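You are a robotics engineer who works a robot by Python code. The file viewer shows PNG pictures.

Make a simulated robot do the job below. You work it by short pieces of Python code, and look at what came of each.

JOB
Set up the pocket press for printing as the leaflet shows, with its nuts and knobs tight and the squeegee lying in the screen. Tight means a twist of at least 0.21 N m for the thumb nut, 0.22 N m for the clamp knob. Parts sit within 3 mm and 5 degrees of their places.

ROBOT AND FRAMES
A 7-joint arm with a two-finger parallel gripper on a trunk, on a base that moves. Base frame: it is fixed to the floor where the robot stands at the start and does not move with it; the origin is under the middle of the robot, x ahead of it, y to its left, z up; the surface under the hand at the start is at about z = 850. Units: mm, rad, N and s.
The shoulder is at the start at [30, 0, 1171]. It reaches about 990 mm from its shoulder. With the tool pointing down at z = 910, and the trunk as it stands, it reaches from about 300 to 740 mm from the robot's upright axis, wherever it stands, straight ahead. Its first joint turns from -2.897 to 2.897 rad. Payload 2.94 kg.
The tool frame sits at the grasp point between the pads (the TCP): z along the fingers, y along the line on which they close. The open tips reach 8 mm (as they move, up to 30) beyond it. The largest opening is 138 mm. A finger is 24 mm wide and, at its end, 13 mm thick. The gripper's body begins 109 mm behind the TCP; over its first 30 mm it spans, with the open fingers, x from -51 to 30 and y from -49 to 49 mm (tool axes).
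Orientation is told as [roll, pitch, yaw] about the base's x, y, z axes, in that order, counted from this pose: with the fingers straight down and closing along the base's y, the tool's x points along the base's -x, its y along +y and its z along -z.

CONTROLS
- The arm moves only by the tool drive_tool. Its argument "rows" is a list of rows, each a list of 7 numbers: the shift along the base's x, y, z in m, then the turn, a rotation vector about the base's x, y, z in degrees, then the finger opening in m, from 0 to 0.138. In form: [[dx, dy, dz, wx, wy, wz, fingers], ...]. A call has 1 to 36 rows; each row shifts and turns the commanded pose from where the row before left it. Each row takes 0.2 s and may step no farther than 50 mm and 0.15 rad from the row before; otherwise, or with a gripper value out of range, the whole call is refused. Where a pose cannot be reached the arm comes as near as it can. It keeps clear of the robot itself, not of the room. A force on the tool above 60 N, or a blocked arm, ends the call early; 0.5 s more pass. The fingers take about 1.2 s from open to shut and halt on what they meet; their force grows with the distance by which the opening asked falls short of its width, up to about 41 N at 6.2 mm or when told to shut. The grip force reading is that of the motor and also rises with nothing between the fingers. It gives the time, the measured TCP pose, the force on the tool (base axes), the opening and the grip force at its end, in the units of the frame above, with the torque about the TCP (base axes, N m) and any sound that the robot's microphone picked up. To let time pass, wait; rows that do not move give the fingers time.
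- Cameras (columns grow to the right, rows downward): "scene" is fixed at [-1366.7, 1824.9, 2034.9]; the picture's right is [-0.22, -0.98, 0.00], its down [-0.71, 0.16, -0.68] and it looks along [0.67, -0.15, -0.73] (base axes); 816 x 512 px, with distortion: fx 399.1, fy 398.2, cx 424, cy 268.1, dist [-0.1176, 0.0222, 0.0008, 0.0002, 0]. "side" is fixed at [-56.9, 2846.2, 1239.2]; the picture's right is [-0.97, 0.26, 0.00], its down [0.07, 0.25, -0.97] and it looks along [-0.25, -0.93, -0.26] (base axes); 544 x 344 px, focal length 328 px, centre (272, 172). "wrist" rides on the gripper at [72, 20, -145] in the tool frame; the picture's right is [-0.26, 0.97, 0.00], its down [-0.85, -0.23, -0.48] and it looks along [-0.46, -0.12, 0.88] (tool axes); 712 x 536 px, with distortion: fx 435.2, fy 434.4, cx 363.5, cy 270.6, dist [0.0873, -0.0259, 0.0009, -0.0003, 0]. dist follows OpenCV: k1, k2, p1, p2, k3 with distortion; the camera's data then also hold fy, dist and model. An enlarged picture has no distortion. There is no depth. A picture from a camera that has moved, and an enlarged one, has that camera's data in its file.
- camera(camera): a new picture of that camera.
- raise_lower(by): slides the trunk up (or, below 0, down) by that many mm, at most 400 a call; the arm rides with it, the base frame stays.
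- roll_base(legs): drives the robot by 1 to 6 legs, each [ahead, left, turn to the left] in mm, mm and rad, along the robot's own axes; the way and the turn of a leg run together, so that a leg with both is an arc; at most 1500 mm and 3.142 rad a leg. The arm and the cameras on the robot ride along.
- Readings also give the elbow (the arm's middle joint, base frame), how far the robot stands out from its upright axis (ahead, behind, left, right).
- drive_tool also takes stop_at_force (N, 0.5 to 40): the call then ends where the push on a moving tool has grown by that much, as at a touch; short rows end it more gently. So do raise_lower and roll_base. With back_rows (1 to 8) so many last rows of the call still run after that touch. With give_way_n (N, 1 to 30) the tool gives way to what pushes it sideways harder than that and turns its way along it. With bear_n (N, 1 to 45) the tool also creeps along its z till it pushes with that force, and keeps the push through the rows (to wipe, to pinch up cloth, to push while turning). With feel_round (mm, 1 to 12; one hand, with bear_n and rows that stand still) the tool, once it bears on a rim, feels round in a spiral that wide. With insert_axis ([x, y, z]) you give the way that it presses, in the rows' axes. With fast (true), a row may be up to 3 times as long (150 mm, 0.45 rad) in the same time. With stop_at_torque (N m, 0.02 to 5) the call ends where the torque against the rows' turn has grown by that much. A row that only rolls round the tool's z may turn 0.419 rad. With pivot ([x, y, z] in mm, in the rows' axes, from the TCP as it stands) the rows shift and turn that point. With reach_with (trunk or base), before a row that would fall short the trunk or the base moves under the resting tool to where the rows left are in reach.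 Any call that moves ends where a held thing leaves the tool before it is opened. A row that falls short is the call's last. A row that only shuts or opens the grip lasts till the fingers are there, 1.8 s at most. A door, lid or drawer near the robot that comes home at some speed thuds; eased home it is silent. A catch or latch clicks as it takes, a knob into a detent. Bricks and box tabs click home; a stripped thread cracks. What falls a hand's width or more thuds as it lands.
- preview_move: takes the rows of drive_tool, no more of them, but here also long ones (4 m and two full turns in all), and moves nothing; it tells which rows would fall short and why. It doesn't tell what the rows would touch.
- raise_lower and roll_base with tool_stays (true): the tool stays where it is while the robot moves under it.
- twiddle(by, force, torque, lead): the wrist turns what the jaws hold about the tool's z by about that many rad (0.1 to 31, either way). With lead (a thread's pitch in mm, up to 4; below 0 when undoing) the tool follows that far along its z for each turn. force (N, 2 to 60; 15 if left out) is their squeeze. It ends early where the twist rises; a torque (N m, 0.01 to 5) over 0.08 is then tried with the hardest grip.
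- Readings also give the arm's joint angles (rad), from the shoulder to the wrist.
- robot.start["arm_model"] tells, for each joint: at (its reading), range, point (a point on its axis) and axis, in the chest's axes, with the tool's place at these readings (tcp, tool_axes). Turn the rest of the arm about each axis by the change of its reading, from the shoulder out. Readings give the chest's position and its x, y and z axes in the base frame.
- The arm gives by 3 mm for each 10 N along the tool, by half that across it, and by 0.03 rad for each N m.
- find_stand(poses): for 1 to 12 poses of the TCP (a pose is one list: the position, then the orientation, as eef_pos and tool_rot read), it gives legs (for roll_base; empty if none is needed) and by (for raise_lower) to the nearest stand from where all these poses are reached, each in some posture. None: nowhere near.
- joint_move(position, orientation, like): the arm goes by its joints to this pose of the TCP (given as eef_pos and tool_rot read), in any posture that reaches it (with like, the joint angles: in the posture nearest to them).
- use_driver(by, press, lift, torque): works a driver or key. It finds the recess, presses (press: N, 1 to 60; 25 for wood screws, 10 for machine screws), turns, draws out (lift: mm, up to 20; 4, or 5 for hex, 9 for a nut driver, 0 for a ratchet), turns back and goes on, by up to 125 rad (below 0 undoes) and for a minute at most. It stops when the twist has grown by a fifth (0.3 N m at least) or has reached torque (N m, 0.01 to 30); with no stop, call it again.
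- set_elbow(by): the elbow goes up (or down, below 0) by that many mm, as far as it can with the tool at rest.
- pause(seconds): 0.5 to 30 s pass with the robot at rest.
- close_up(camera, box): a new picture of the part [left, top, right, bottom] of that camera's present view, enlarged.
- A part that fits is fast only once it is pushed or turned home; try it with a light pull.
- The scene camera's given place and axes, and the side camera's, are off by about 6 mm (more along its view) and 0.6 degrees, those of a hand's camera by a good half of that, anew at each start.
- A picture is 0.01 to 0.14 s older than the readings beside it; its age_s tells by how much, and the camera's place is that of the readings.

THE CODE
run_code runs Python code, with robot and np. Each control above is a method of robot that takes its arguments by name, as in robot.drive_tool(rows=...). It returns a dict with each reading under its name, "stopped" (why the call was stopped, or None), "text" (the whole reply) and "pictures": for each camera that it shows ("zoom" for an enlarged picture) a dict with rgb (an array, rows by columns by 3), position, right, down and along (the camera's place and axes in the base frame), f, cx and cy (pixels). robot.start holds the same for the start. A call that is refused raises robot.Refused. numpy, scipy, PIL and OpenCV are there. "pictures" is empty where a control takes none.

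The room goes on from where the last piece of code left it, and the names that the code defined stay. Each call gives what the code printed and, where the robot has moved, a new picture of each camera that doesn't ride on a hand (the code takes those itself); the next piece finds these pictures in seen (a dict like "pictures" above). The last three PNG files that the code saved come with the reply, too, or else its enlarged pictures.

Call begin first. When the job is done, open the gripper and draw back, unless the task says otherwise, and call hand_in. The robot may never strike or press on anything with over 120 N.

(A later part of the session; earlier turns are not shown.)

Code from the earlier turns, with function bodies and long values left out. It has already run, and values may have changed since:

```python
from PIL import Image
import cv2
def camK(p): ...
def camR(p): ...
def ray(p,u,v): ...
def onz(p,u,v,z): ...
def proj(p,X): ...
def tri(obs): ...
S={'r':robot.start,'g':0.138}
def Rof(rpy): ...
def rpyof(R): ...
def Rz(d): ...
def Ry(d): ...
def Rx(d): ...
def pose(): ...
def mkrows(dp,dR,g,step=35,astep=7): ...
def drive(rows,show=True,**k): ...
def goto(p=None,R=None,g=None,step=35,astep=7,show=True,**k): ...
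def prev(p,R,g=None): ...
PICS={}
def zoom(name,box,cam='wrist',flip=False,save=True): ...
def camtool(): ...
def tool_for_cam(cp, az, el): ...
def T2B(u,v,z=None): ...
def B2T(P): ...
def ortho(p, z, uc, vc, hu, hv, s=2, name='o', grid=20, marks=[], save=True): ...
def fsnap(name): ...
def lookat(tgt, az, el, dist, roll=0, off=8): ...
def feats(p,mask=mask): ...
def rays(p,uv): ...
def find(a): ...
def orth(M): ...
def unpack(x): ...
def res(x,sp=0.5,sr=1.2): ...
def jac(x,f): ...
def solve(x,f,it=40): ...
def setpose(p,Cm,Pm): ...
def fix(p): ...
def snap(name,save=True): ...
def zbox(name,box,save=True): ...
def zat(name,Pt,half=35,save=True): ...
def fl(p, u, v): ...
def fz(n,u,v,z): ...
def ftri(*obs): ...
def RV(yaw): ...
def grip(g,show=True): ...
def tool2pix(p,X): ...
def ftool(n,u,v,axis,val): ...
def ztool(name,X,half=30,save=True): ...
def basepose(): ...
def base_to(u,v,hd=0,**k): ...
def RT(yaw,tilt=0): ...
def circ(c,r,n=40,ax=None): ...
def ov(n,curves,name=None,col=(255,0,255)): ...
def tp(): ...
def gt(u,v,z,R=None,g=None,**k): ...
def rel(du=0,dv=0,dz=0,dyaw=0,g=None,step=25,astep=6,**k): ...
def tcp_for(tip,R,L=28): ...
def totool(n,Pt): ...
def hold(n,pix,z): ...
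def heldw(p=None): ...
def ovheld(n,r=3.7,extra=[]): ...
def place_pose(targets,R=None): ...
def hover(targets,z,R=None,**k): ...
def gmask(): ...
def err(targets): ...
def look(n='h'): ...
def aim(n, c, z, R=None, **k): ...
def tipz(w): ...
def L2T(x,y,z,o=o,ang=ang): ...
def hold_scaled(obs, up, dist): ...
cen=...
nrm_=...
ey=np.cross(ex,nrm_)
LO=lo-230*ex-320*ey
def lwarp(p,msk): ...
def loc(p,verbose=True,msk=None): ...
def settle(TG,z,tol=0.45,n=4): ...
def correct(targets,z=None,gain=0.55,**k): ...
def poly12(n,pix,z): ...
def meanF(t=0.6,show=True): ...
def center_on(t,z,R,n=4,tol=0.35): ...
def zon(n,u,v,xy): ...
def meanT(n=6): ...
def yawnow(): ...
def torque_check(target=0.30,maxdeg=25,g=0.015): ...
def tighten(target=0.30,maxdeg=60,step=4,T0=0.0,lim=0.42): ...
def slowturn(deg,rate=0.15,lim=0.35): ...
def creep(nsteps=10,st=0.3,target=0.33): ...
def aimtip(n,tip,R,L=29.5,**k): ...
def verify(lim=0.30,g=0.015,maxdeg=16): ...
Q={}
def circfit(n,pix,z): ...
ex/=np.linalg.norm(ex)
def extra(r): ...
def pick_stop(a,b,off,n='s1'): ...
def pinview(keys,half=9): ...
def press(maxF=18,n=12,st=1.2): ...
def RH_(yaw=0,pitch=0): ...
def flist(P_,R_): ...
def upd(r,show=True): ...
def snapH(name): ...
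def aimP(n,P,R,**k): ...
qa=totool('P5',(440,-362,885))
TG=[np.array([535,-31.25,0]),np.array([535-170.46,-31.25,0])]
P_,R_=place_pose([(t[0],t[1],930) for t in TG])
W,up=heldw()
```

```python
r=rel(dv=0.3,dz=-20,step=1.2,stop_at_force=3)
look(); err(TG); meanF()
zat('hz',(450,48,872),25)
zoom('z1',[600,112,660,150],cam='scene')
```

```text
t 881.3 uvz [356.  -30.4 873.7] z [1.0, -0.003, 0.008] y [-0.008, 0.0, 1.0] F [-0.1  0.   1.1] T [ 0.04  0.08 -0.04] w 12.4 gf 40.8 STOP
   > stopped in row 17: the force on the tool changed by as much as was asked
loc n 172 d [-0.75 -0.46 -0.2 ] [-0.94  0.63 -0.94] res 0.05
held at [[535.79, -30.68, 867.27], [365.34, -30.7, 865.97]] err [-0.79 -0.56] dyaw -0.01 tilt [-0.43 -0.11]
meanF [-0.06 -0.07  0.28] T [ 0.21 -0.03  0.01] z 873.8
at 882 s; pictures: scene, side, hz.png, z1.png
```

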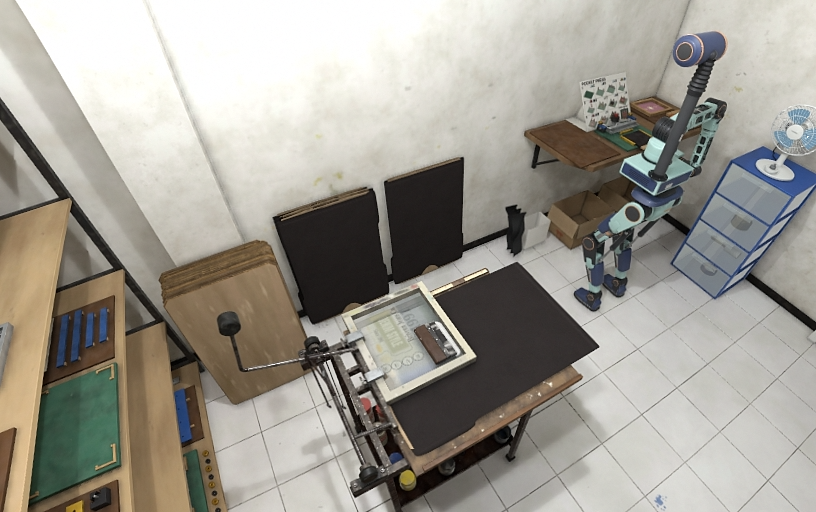

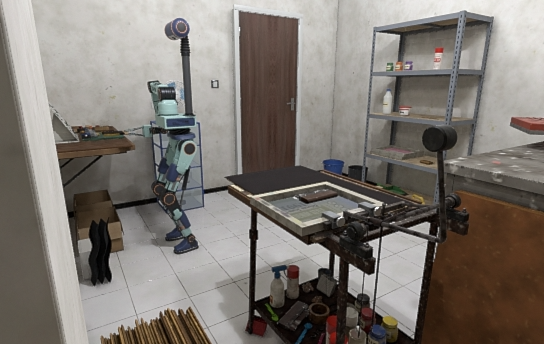

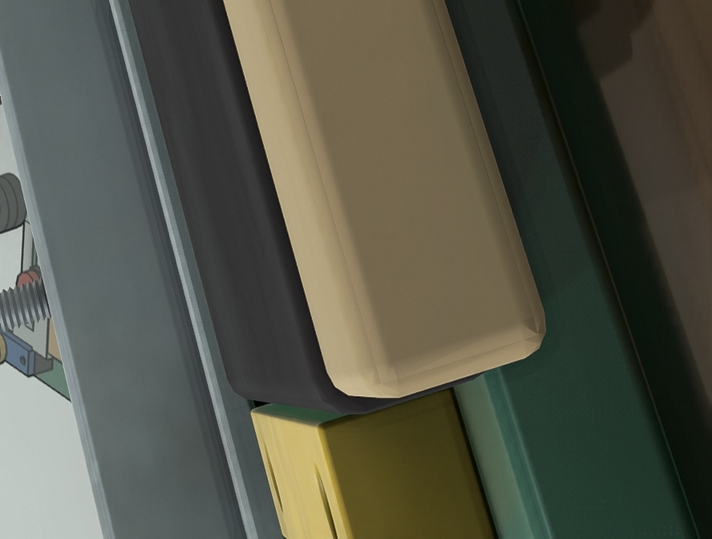

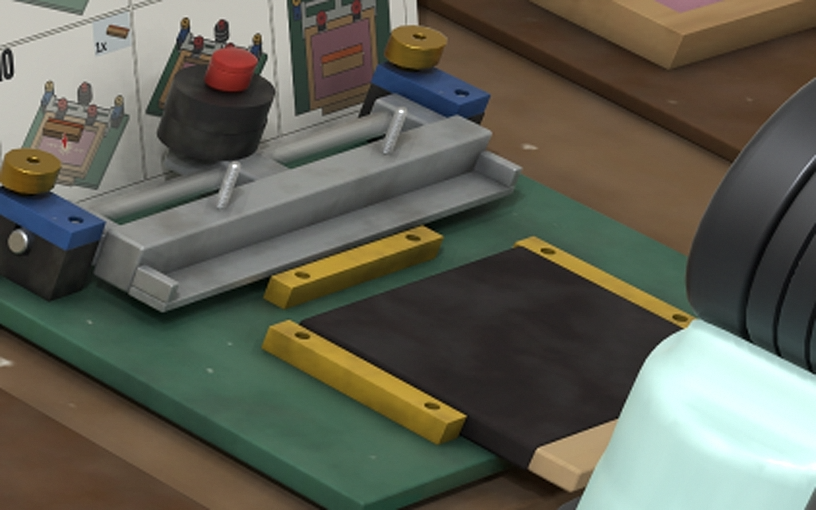

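```python
grip(0.018); meanF()
r=rel(du=-26,step=3,stop_at_force=4)
grip(0.0); look(); print(B2T(S['last']['tool'][0]))
r=rel(du=20,step=2,stop_at_force=5)
look(); print(B2T(S['last']['tool'][0]))
Image.fromarray(S['last']['rgb'][::-1,::-1]).save('h.png')
zoom('z1',[600,112,660,150],cam='scene')
```

```text
t 882.4 uvz [356.  -30.4 873.8] z [1.0, -0.001, 0.005] y [-0.005, -0.001, 1.0] F [-1.2  0.2 -1. ] T [0.01 0.01 0.04] w 18.4 gf 0.4 
meanF [-0.28 -0.14 -0.23] T [-0.02  0.01  0.03] z 873.8
t 885.2 uvz [328.1 -30.6 872.1] z [1.0, -0.001, 0.005] y [-0.005, 0.001, 1.0] F [-0.5  0.2 -0.8] T [0.03 0.   0.  ] w 18.4 gf 0.3 
t 885.8 uvz [328.1 -30.6 872.1] z [1.0, -0.001, 0.005] y [-0.005, 0.001, 1.0] F [ 0.8  0.8 -1.1] T [-0.02 -0.   -0.03] w 0.2 gf 24.7 
loc n 168 d [-0.44 -1.13 -0.22] [-0.23  0.95 -1.35] res 0.05
[327.37 -32.35 872.36]
t 888.3 uvz [347.3 -31.  872.2] z [1.0, -0.001, 0.005] y [-0.005, 0.001, 1.0] F [-1.3  0.3 -0.3] T [-0.02  0.01 -0.03] w 0.2 gf 34.7 
loc n 172 d [-0.34 -0.5   0.17] [-0.34  0.71 -1.05] res 0.05
[346.94 -31.26 872.97]
at 888 s; pictures: scene, side, h.png, z1.png
```

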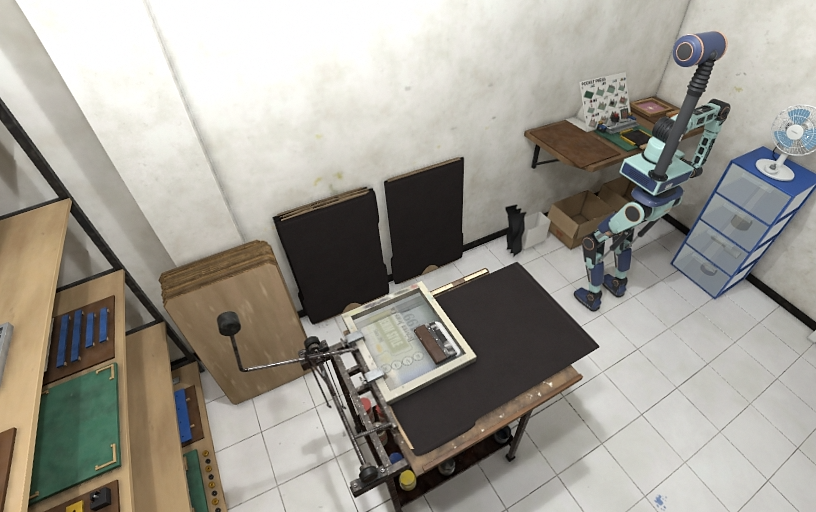

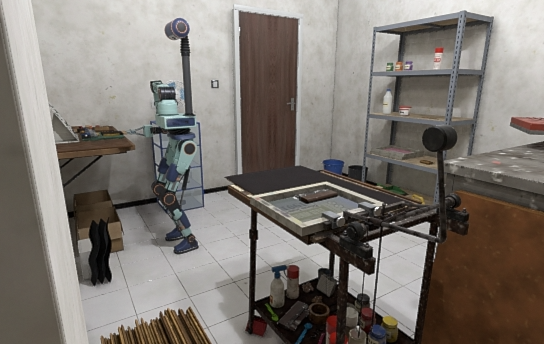

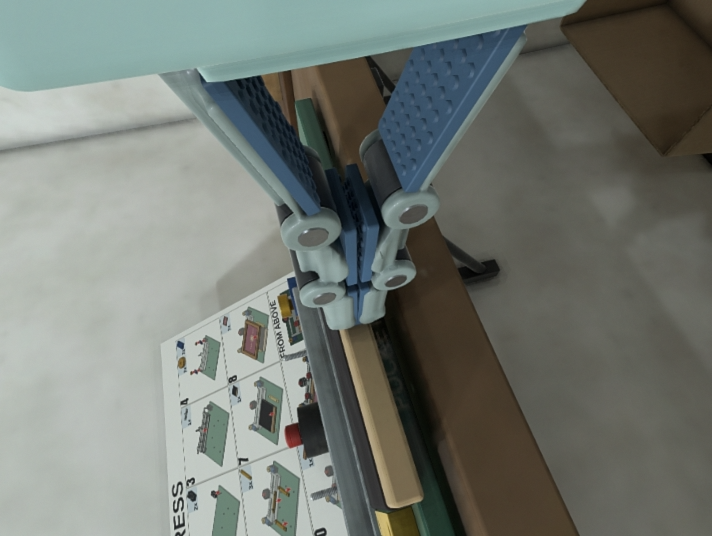

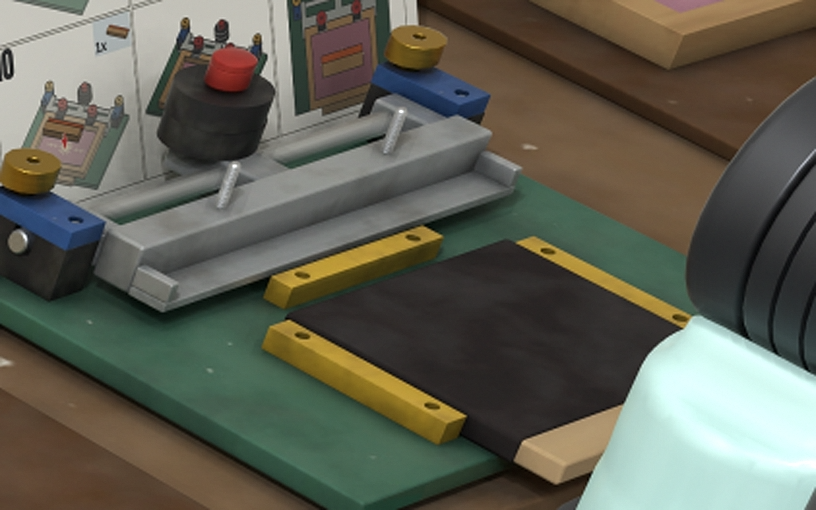

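```python
r=rel(du=22,step=1,stop_at_force=3.5)
look(); print(B2T(S['last']['tool'][0])); meanF()
zoom('z1',[600,112,660,150],cam='scene')
rel(du=-15,step=5); rel(dz=110,step=20)
gt(440,-31,1040,RH_(0,45),astep=6); gt(490,-31,1060,RT(-90),0.138,astep=6)
p,R=lookat((520,-31,880),0,80,380,0,off=0); print(B2T(p)); goto(p,R)
loc(snap('m1',save=False)); ortho(PICS['m1'],879,540,-31,165,180,2.4,'o')
```

```text
t 892.8 uvz [365.3 -30.8 871.9] z [1.0, -0.001, 0.005] y [-0.005, 0.001, 1.0] F [-0.5  1.   0.6] T [-0.02  0.01  0.  ] w 0.2 gf 34.6 STOP
   > stopped in row 20: the force on the tool changed by as much as was asked
loc n 175 d [-0.29 -0.06 -0.09] [-0.21  0.94 -0.95] res 0.05
[365.01 -31.6  872.99]
meanF [-0.71 -0.31  0.02] T [0. 0. 0.] z 872.0
t 894.4 uvz [350.5 -30.2 872.4] z [1.0, -0.001, 0.005] y [-0.005, 0.001, 1.0] F [-0.6  1.5 -0.1] T [-0.01 -0.02 -0.03] w 0.2 gf 29.7 
t 896.0 uvz [351.3 -31.1 980.6] z [1.0, -0.006, -0.002] y [0.002, 0.001, 1.0] F [-0.1  0.  -0.4] T [ 0.01 -0.   -0.01] w 0.2 gf 29.7 
t 898.2 uvz [ 439.3  -32.  1041.7] z [0.708, 0.004, -0.706] y [0.706, 0.003, 0.708] F [0.8 0.3 0.4] T [-0.01 -0.01  0.01] w 0.2 gf 29.5 
t 900.2 uvz [ 489.1  -29.9 1059.8] z [-0.005, -0.001, -1.0] y [1.0, -0.003, -0.005] F [ 0.3 -0.5  0.6] T [ 0.    0.   -0.02] w 137.7 gf 0.0 
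[ 479.84  -31.16 1094.17]
t 903.8 uvz [ 482.7  -29.3 1093.5] z [-0.316, 0.003, -0.949] y [-0.249, 0.965, 0.087] F [0.1 0.9 0.2] T [ 0.01  0.01 -0.02] w 137.7 gf 0.0 
loc: few 9
at 904 s; pictures: scene, side, z1.png, o.png
```

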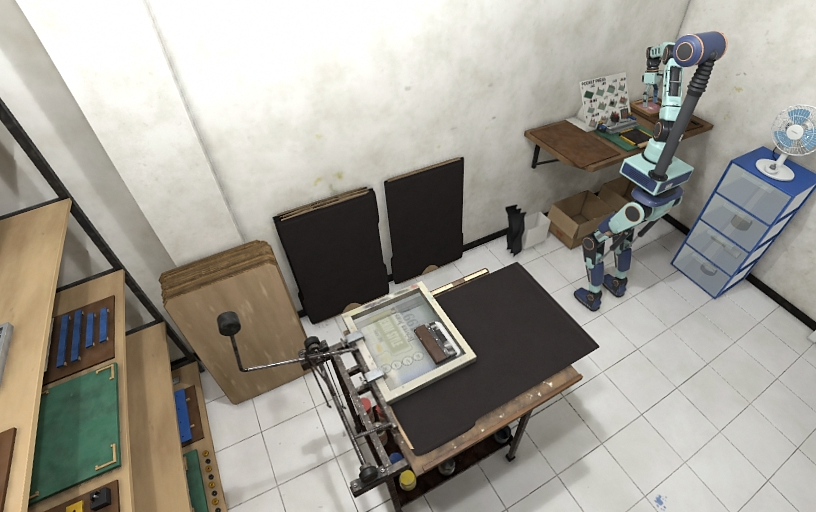

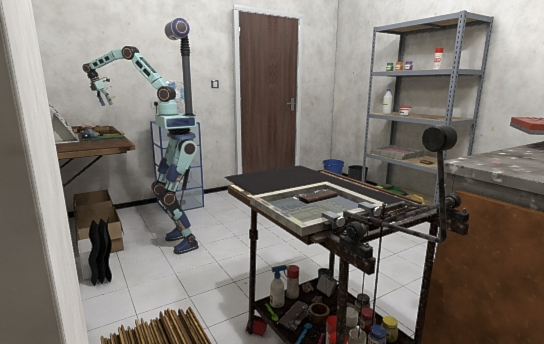

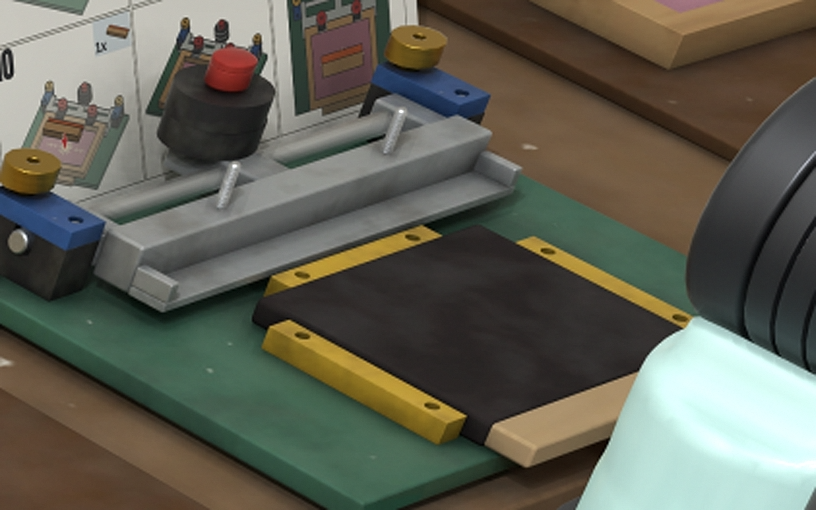

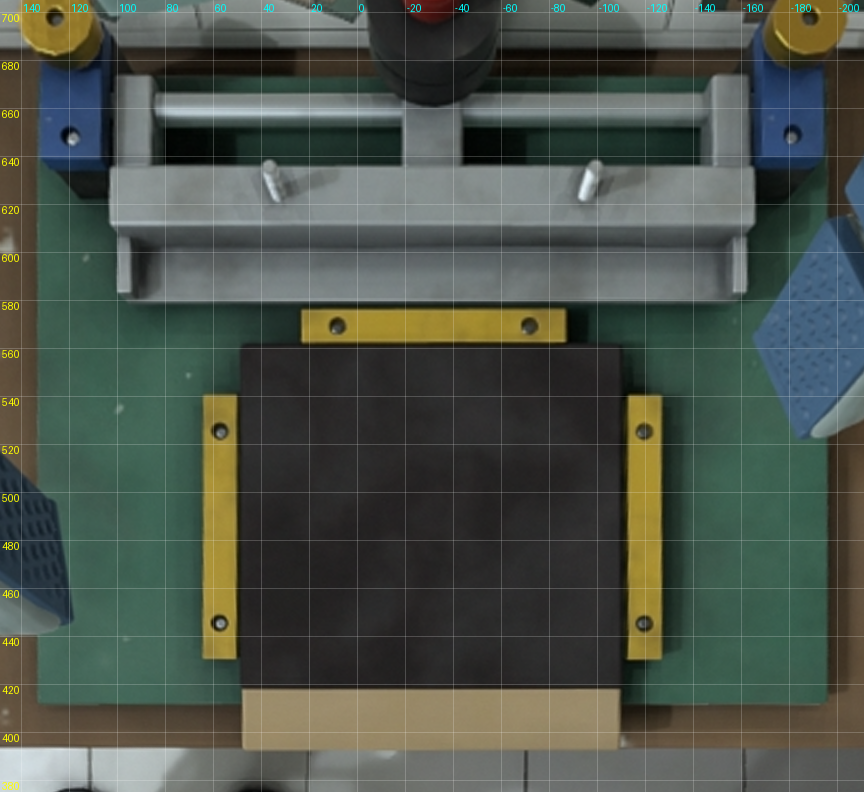

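```python
pz=PICS['p12']
for k in ('position','right','down','along'): pz[k]=PICS['l1'][k]
def leafxy(n,u,v):
    p=PICS[n]; w=B2T(ray(p,*fl(p,u,v))); o=B2T(p['position']); t=(cen-o)@nrm_/(w@nrm_); X_=o+t*w-LO; return np.array([X_@ex,X_@ey])
cs=[leafxy('p12',*q) for q in [(125,121),(559,117),(571,471),(133,476)]]; print(cs)
Hm=cv2.getPerspectiveTransform(np.float32([(125,121),(559,117),(571,471),(133,476)]),np.float32([(20*2.4,30*2.4),(360*2.4,30*2.4),(360*2.4,300*2.4),(20*2.4,300*2.4)]))
im=cv2.warpPerspective(np.ascontiguousarray(pz['rgb'][::-1,::-1]),Hm,(int(380*2.4),int(335*2.4)),flags=cv2.INTER_CUBIC)
im=(255*(im/255.)**0.7).astype(np.uint8); Image.fromarray(im).save('top.png')
def nom(u,v):
    q=cv2.perspectiveTransform(np.float32([[[u,v]]]),Hm)[0,0]/2.4; return np.array([680.3-(q[1]-30)*270.5/270, -31.2-(q[0]-190)*341/340]).round(1)
for nm,q in dict(lipL=(251,500),lipR=(455,498),scrBL=(192,225),scrBR=(499,222),scrFL=(199,474),scrFR=(506,471),inBL=(219,252),inFR=(480,445),sqBL=(259,322),sqBR=(437,320),sqFL=(260,387),sqFR=(439,385),sqmid=(259,345),nutL=(164,133),nutR=(521,130),knobL=(268,208),knobR=(421,206),cap=(342,126),clampL=(250,249),clampL2=(288,248),clampLb=(248,191)).items(): print(nm,nom(*q))
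```

```text
[array([347.19, 240.74]), array([422.89, 240.69]), array([422.8 , 300.84]), array([347.09, 300.97])]
lipL [390.7  48.1]
lipR [ 390.4 -110.6]
scrBL [600.   88.8]
scrBR [ 600.  -151.8]
scrFL [410.7  88. ]
scrFR [ 410.4 -151. ]
inBL [579.2  68.2]
inFR [ 430.3 -131.4]
sqBL [525.5  38.3]
sqBR [ 525.6 -100.8]
sqFL [476.1  38.9]
sqFR [ 476.1 -100.8]
sqmid [508.   38.8]
nutL [670.8 109. ]
nutR [ 670.6 -171.4]
knobL [612.5  29. ]
knobR [612.9 -91. ]
cap [674.9 -30.8]
clampL [581.3  43.9]
clampL2 [581.7  14.1]
clampLb [625.7  44.3]
at 904 s; pictures: top.png
```

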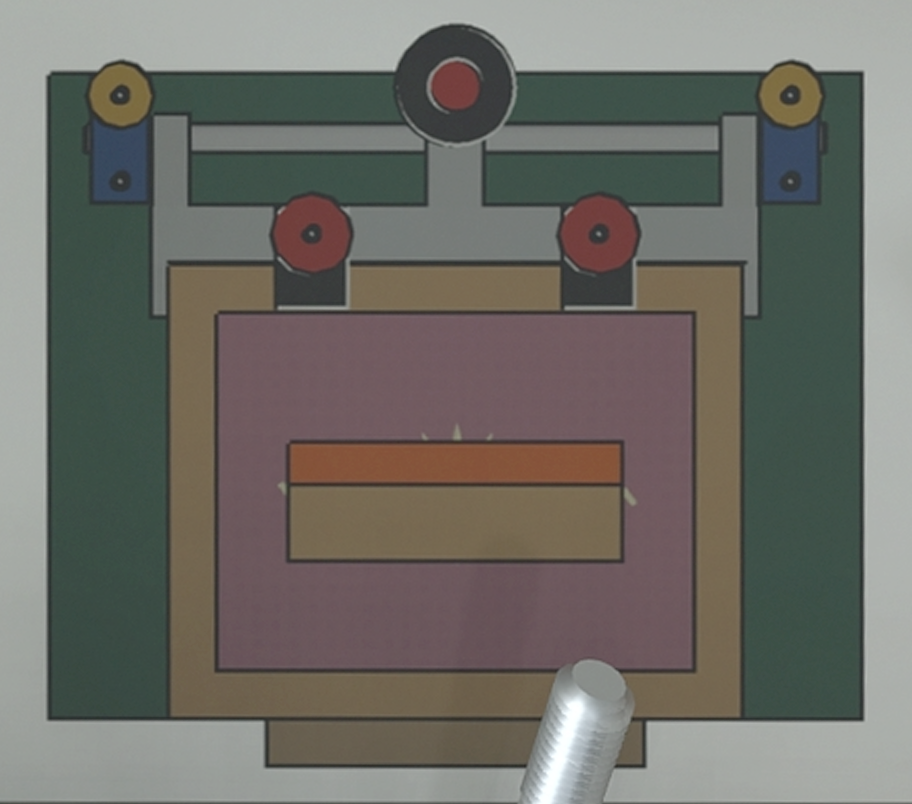

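```python
print(tp(), yawnow())
r=robot.camera(camera='scene')
from PIL import Image
Image.fromarray(r['pictures']['scene']['rgb']).save('sc.png')
print(r['text'][:1500])
```

```text
[ 482.69  -29.25 1093.5 ] 16.07211542489151
taken
at 904 s; pictures: sc.png
```

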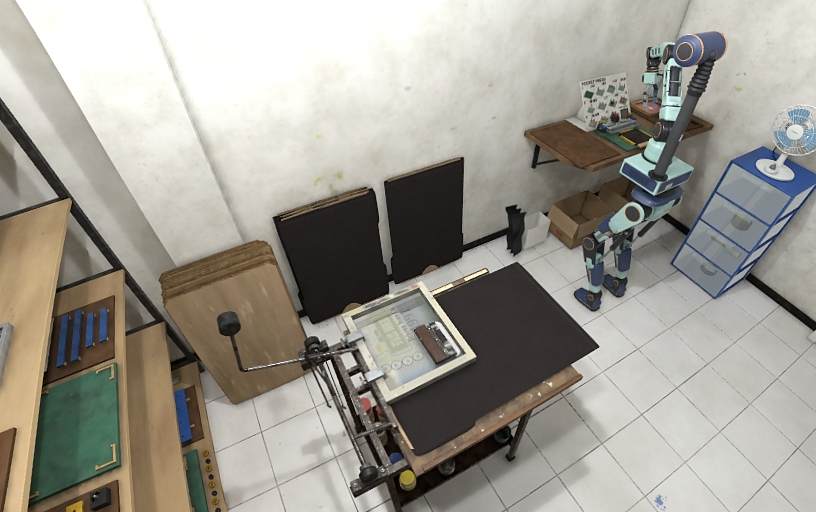

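```python
print(list(PICS.keys()))
print({k:np.round(v,1) for k,v in Q.items()})
print(S.keys())
p=snap('w0')
print(p.keys())
```

```text
['l0', 'l1', 'p1', 'p2', 'p3', 'p6', 'p7', 'p8', 'p9', 'p10', 'p11', 'p12', 'l2', 'p4', 'p5', 'p3b', 'b0', 't0', 't1', 'r0', 'z1', 'z2', 'z3', 'c0', 'c1', 'c2', 'c3', 'c4', 'c5', 'c6', 'c7', 'c8', 'c9', 'c10', 'c11', 'a0', 'a0R', 'a0L', 'a1', 'a1R', 'a2', 'a2L', 'a3', 'a3L', 'f', 'f60', 'f24', 'f0', 'open', 'k0', 'k0z', 'k1', 'k1z', 'k2', 'k2z', 'k3', 'k3z', 'k4', 'k4z', 'h', 'hz', 'g0', 'g0a', 'g0b', 'g1', 'g1a', 'g1b', 'g2', 'g2z', 'g3', 'g3z', 'g4', 'g4a', 'g4b', 'm0', 'm0L', 'm0R', 'n0', 'n0z', 'n1', 'n1z', 'n2', 'n3', 'n3z', 'n4', 'n4z', 'u1', 'u1z', 'u2', 'u2z', 'u3', 'u3z', 'hz2', 'hz3', 'v1', 'v1z', 'v2', 'v2z', 'v3', 'v3z', 'q0', 'q0a', 'q0b', 'q1', 'q1a', 'q1b', 'w1', 'w1z', 'w2', 'w3', 'w3z', 'c1z', 'c3z', 'hz0', 's1', 's1z', 's2', 's3', 's3a', 's3b', 's3z', 'pvsL', 'pvsR', 'pvfR', 'pvfL', 'P0', 'P0a', 'P0b', 'cab0', 'cab1', 'P1', 'P2', 'P2a', 'P2b', 'P3', 'P3z', 'P4', 'P5', 'P5a', 'P5z', 'P6', 'P6a', 'm1']
{'post': array([675.6, -30.9, 935.4]), 'csL': array([613.6,  29.4, 923.2]), 'csR': array([613.6, -91.1, 923.4]), 'bL': array([568.2,   9. , 874.9]), 'bR': array([568.1, -71.4, 875. ]), 'sL': array([524.2,  57.5, 875.5]), 'sR': array([ 524.5, -119.9,  875. ]), 'ledge': array([578. , -31.3, 879.8]), 'tail': array([687. , -31. , 895.1]), 'barfront': array([602.2, -31.3, 897.8]), 'barback': array([625. , -31.2, 899.4])}
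dict_keys(['r', 'g', 'last', 'held'])
dict_keys(['position', 'right', 'down', 'along', 'f', 'cx', 'cy', 'fy', 'dist', 'model', 'age_s', 'rgb', 'tcp', 'raw', 'fixed', 'tool'])
at 904 s; pictures: w0.png
```

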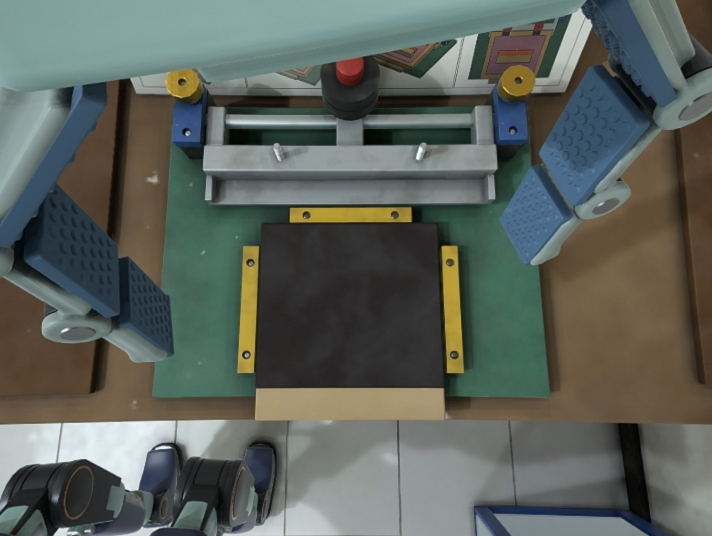

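View /dev/null

```text
Cannot view /dev/null: it is not a regular file (a FIFO, device or socket).
```

```python
for n in ['p8','p9','p10','p11','p12','l2']:
    print(n,PICS[n]['rgb'].shape)
ims=[Image.open(n+'.png').convert('RGB') for n in ['p8','p9','p10','p11']]
print([i.size for i in ims])
W=max(i.size[0] for i in ims);H=max(i.size[1] for i in ims)
M=Image.new('RGB',(2*W,2*H))
for k,i in enumerate(ims): M.paste(i,((k%2)*W,(k//2)*H))
M.save('mm.png')
Image.open('top.png').save('top2.png')
Image.open('l2.png').save('l2b.png')
```

```text
p8 (539, 712, 3)
p9 (539, 712, 3)
p10 (539, 712, 3)
p11 (539, 712, 3)
p12 (539, 712, 3)
l2 (536, 712, 3)
[(712, 539), (712, 539), (712, 539), (712, 539)]
at 904 s; pictures: mm.png, top2.png, l2b.png
```

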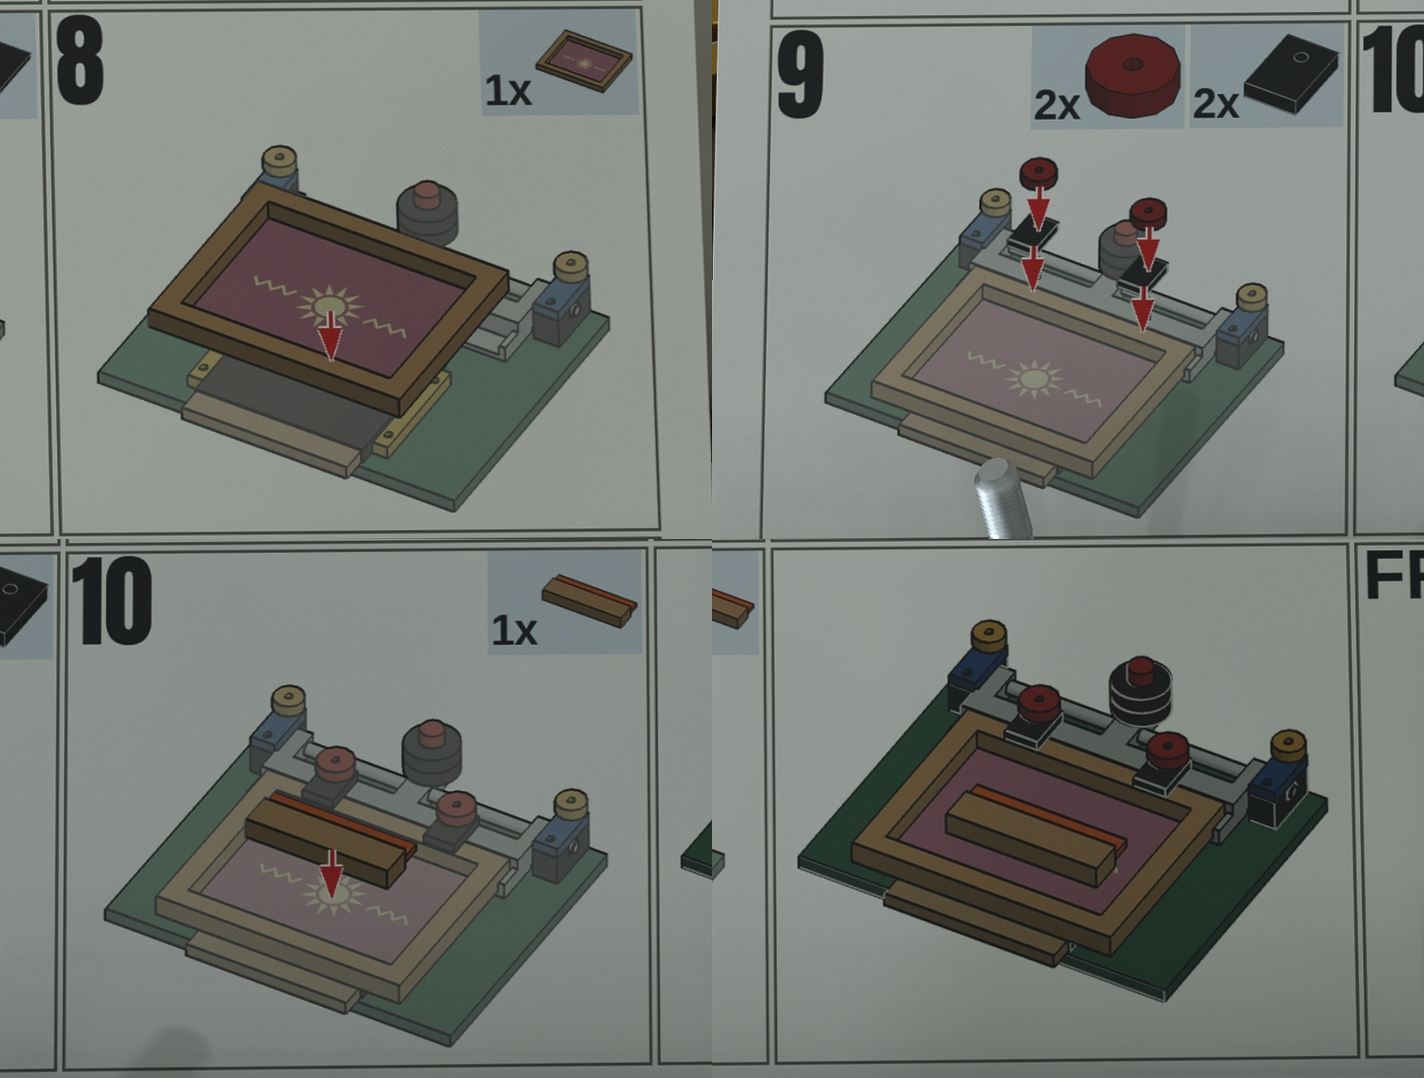

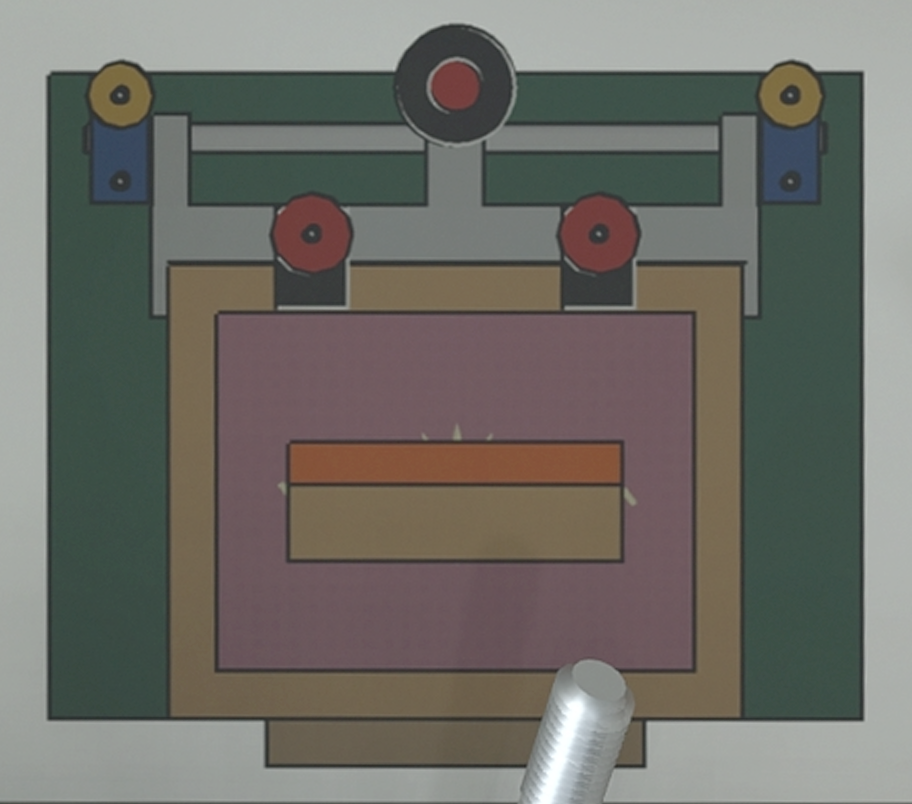

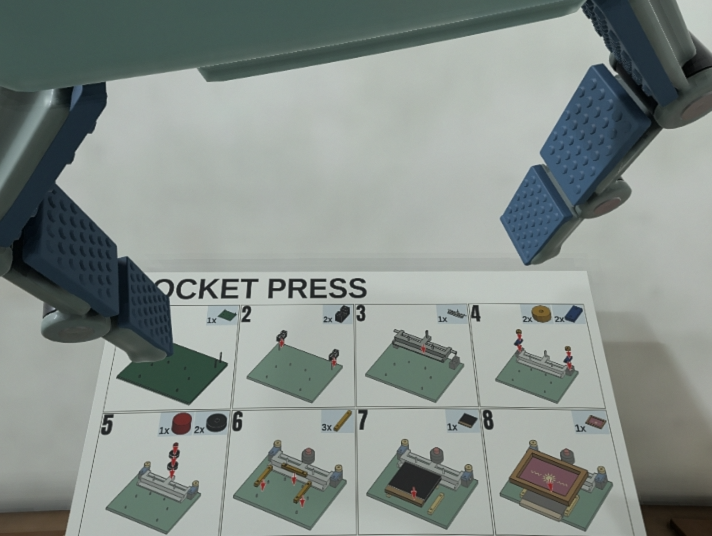

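```python
base_to(95,-35)
print(tp())
gt(600,-480,1100,RT(0,15))
p=snap('S0')
```

```text
t 907.6 uvz [ 480.2 -397.6 1093. ] z [-0.314, 0.004, -0.949] y [-0.249, 0.965, 0.087] F [ 0.4  0.3 -0.3] T [ 0.04 -0.    0.03] w 137.7 gf 0.1 
base (array([ 99.24, -34.75]), np.float64(-0.08529439779770343)) [528.0, 283.0, 283.0, 455.0]
[ 480.22 -397.56 1093.  ]
t 909.3 uvz [ 598.6 -481.8 1102.2] z [0.256, 0.002, -0.967] y [0.001, 1.0, 0.002] F [ 0.3  0.3 -0.1] T [ 0.01  0.02 -0.02] w 137.7 gf 0.0
at 909 s; pictures: scene, side, S0.png
```

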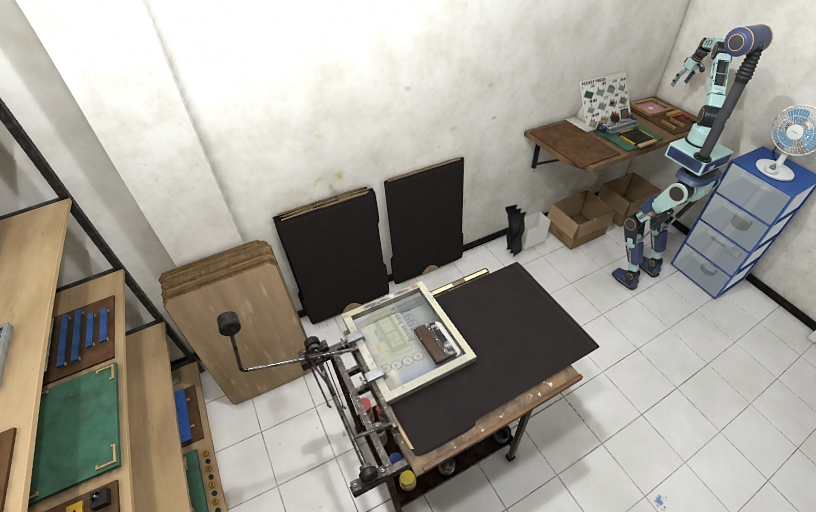

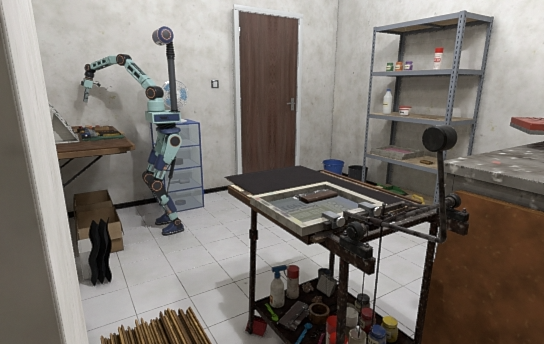

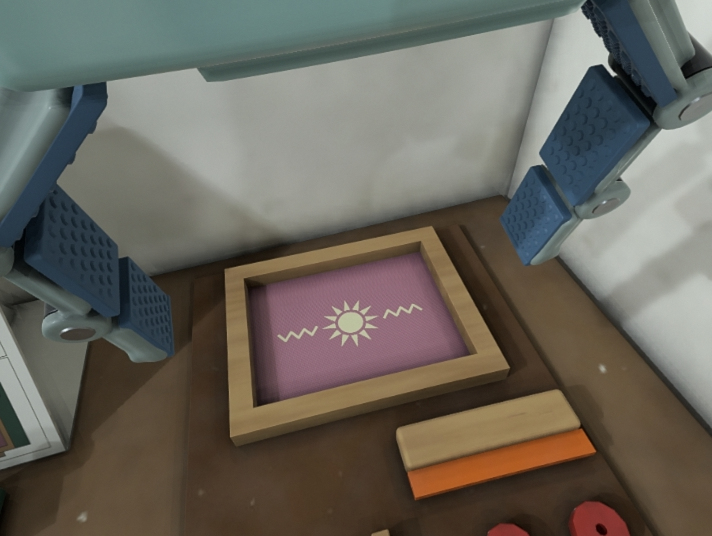

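```python
zat('S0z',(745,-505,870),130)
p_,R_=lookat((700,-505,870),0,70,380)
print(B2T(p_)); prev(p_,R_)
```

```text
[ 644.05 -505.16 1082.84]
would fall short: row 3 (row 3: the arm is stretched; short by 7.0 mm and 0.052 rad; the last pose is in reach with the trunk moved by 50.0 mm; with reach_with the robot looks for a place from which the rows are in reach)
at 909 s; pictures: scene, side, S0z.png
```

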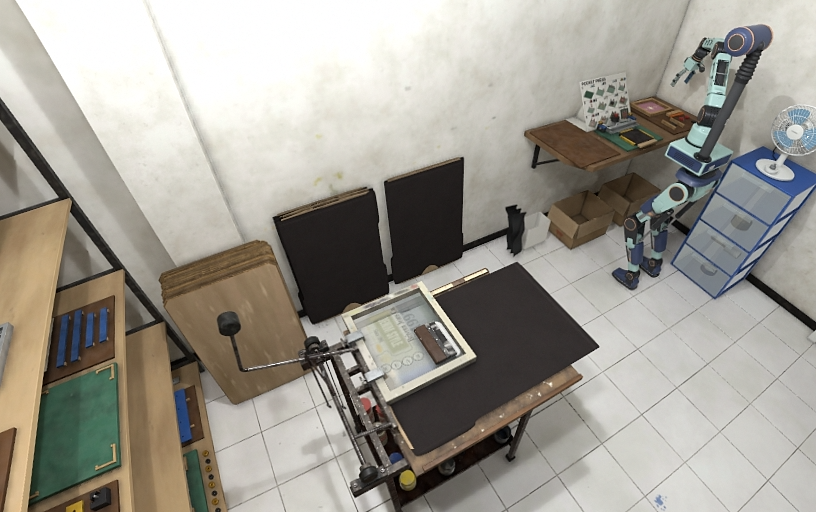

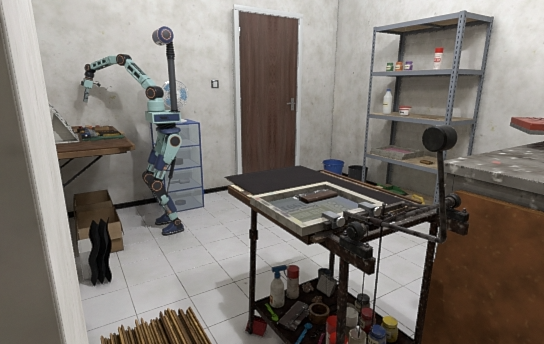

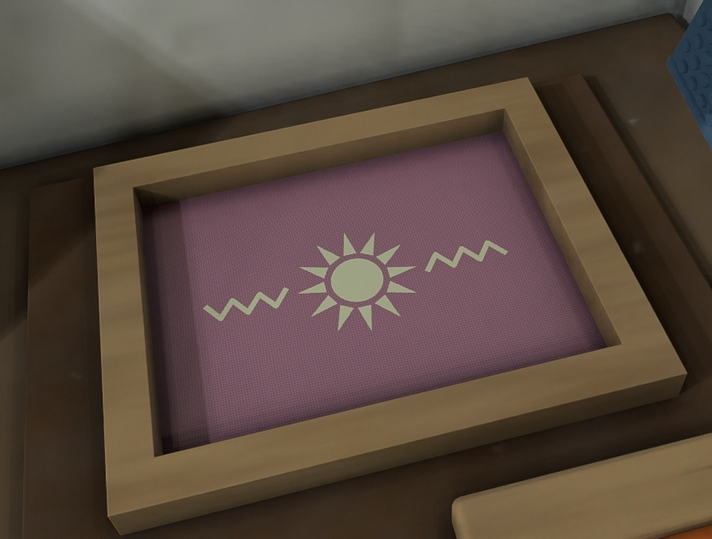

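```python
for nm,px in dict(BL=(94,169),BR=(527,78),FR=(686,374),FL=(108,516),iBL=(133,188),iBR=(503,109),iFR=(622,345),iFL=(155,457)).items():
    print(nm,fz('S0z',*px,880))
R_=RT(-2,12)
prev(T2B(700,-420,1010),R_,0.06)
```

```text
BL [ 843.37 -389.2   880.  ]
BR [ 834.89 -628.21  880.  ]
FR [ 645.54 -620.76  880.  ]
FL [ 654.71 -381.98  880.  ]
iBL [ 823.22 -407.93  880.  ]
iBR [ 816.26 -606.91  880.  ]
iFR [ 665.73 -602.12  880.  ]
iFL [ 673.56 -402.48  880.  ]
every row is in reach
at 909 s; pictures: scene, side
```

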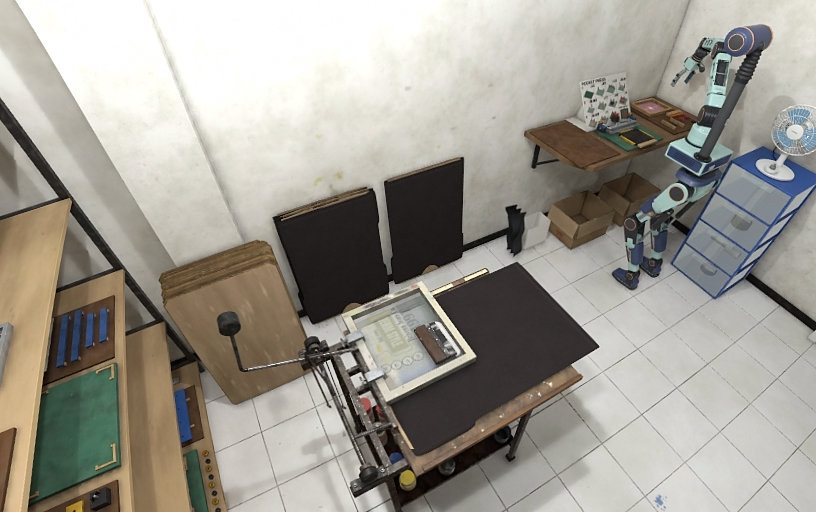

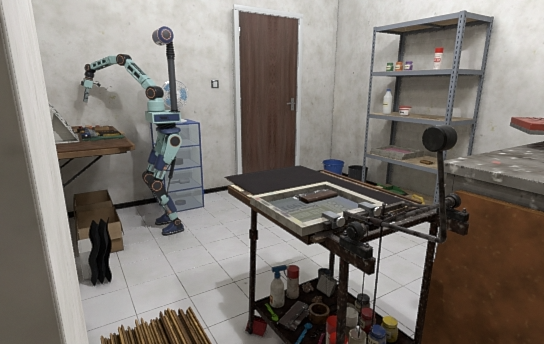

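```python
gt(700,-420,1010,RT(-2,12),g=0.06)
p=snap('S1')
zat('S1a',(655,-385,878),30); zat('S1b',(843,-392,878),35)
for tl in (0,5,10):
    print(tl); prev(tcp_for((749,-395.6,864),RT(-2.2,tl)),RT(-2.2,tl))
```

```text
t 910.7 uvz [ 699.6 -418.9 1007.5] z [0.211, -0.005, -0.977] y [0.032, 0.999, 0.002] F [ 0.1 -0.   0.6] T [-0.01 -0.01 -0.01] w 60.4 gf 0.4 
0
would fall short: row 3 (row 3: the arm is stretched; short by 11.0 mm and 0.017 rad; no clear posture reaches the last pose from here; it does with the base 100.0 mm ahead and 0.0 to the left; it does with the tool turned by [0.07, -0.262, 0.0] rad about the base axes; with reach_with the robot looks for a place from which the rows are in reach)
5
every row is in reach
10
every row is in reach
at 911 s; pictures: scene, side, S1.png, S1a.png, S1b.png
```

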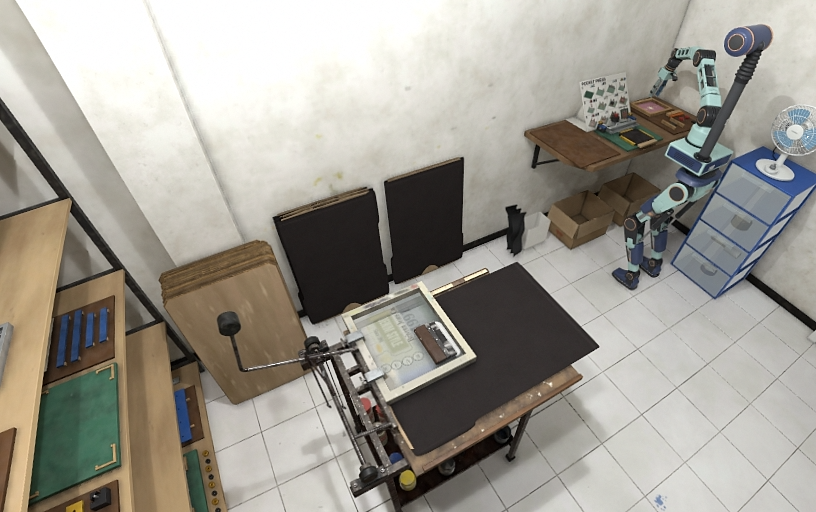

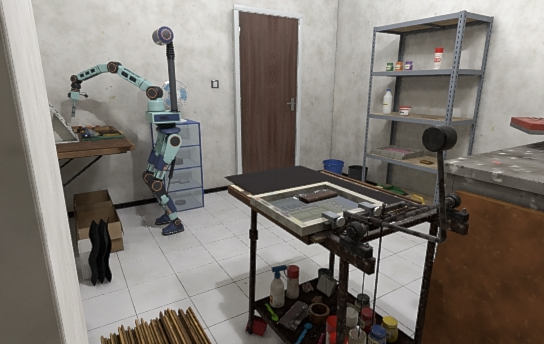

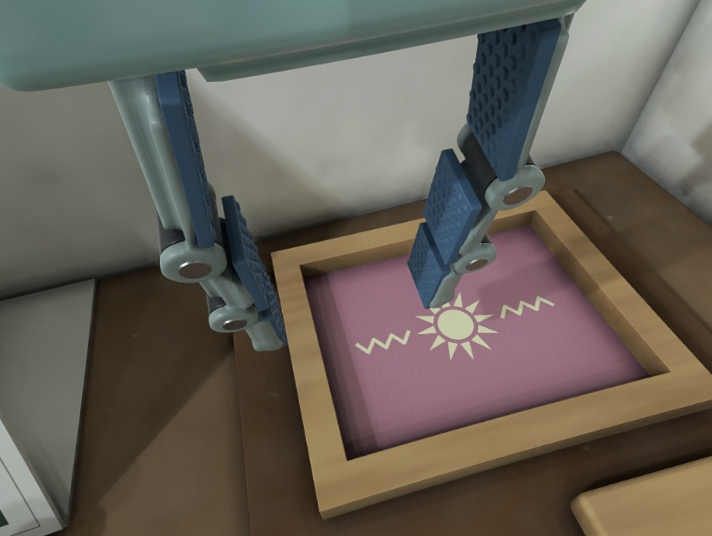

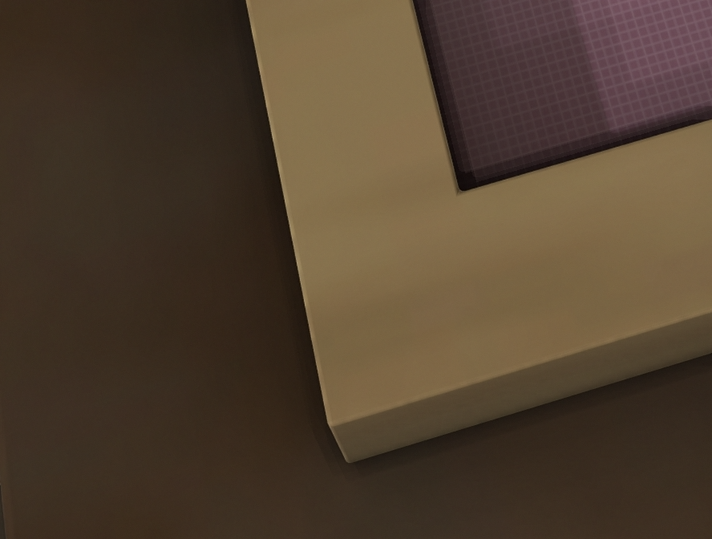

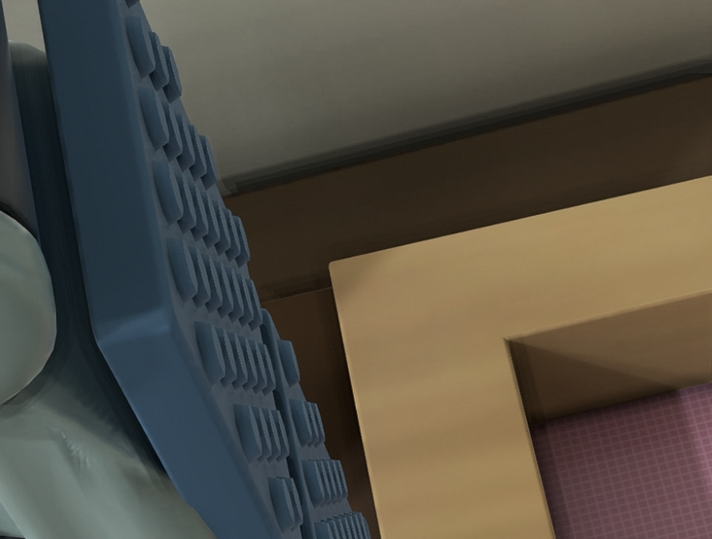

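```python
print(ftri(('S0z',108,516),('S1a',329,422)))
print(ftri(('S0z',94,169),('S1b',329,263)))
print(ftri(('S0z',155,457),('S1a',459,193)))
for z in (877,878,879,880):
    a=fz('S1a',329,422,z);b=fz('S1b',329,263,z); print(z,a,b,np.linalg.norm(a-b), zon('S1a',349,463,a))
print(fz('S1a',459,193,879),fz('S1b',506,339,879), zon('S1b',531,424,fz('S1b',506,339,879)))
```

```text
(array([ 654.39, -382.11,  880.65]), array([0.1, 0.3]))
(array([ 842.87, -389.27,  880.38]), array([0.2, 0.6]))
(array([ 672.8 , -402.55,  881.17]), array([0.5, 1.7]))
877 [ 655.19 -381.89  877.  ] [ 846.   -389.17  877.  ] 190.9418938325585 [ 655.2  -381.94  855.15]
878 [ 654.97 -381.95  878.  ] [ 845.04 -389.19  878.  ] 190.20958195982493 [ 654.98 -381.99  856.24]
879 [ 654.74 -382.    879.  ] [ 844.08 -389.22  879.  ] 189.47727008709126 [ 654.75 -382.04  857.32]
880 [ 654.52 -382.05  880.  ] [ 843.12 -389.24  880.  ] 188.74495821435758 [ 654.53 -382.1   858.4 ]
[ 673.32 -402.47  879.  ] [ 823.65 -408.25  879.  ] [ 823.6  -409.03  861.51]
at 911 s; pictures: none, as the robot has not moved
```

```python
Rs=RT(-2.17,7)
goto(tcp_for((748.7,-395.6,895),Rs,29.5),Rs,g=0.044,step=25)
p=snap('S2')
ztool('S2z',(0,0,30),45)
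P_,R_=PICS['S2']['tool']; print(B2T(P_+R_@np.array([0,-0.5,29.5])))
```

```text
t 911.9 uvz [ 747.5 -396.5  924.8] z [0.123, -0.006, -0.992] y [0.04, 0.999, -0.001] F [ 0.8 -0.1 -0.6] T [-0.01 -0.01  0.05] w 44.0 gf 0.1 
[ 750.43 -397.11  895.9 ]
at 912 s; pictures: scene, side, S2.png, S2z.png
```

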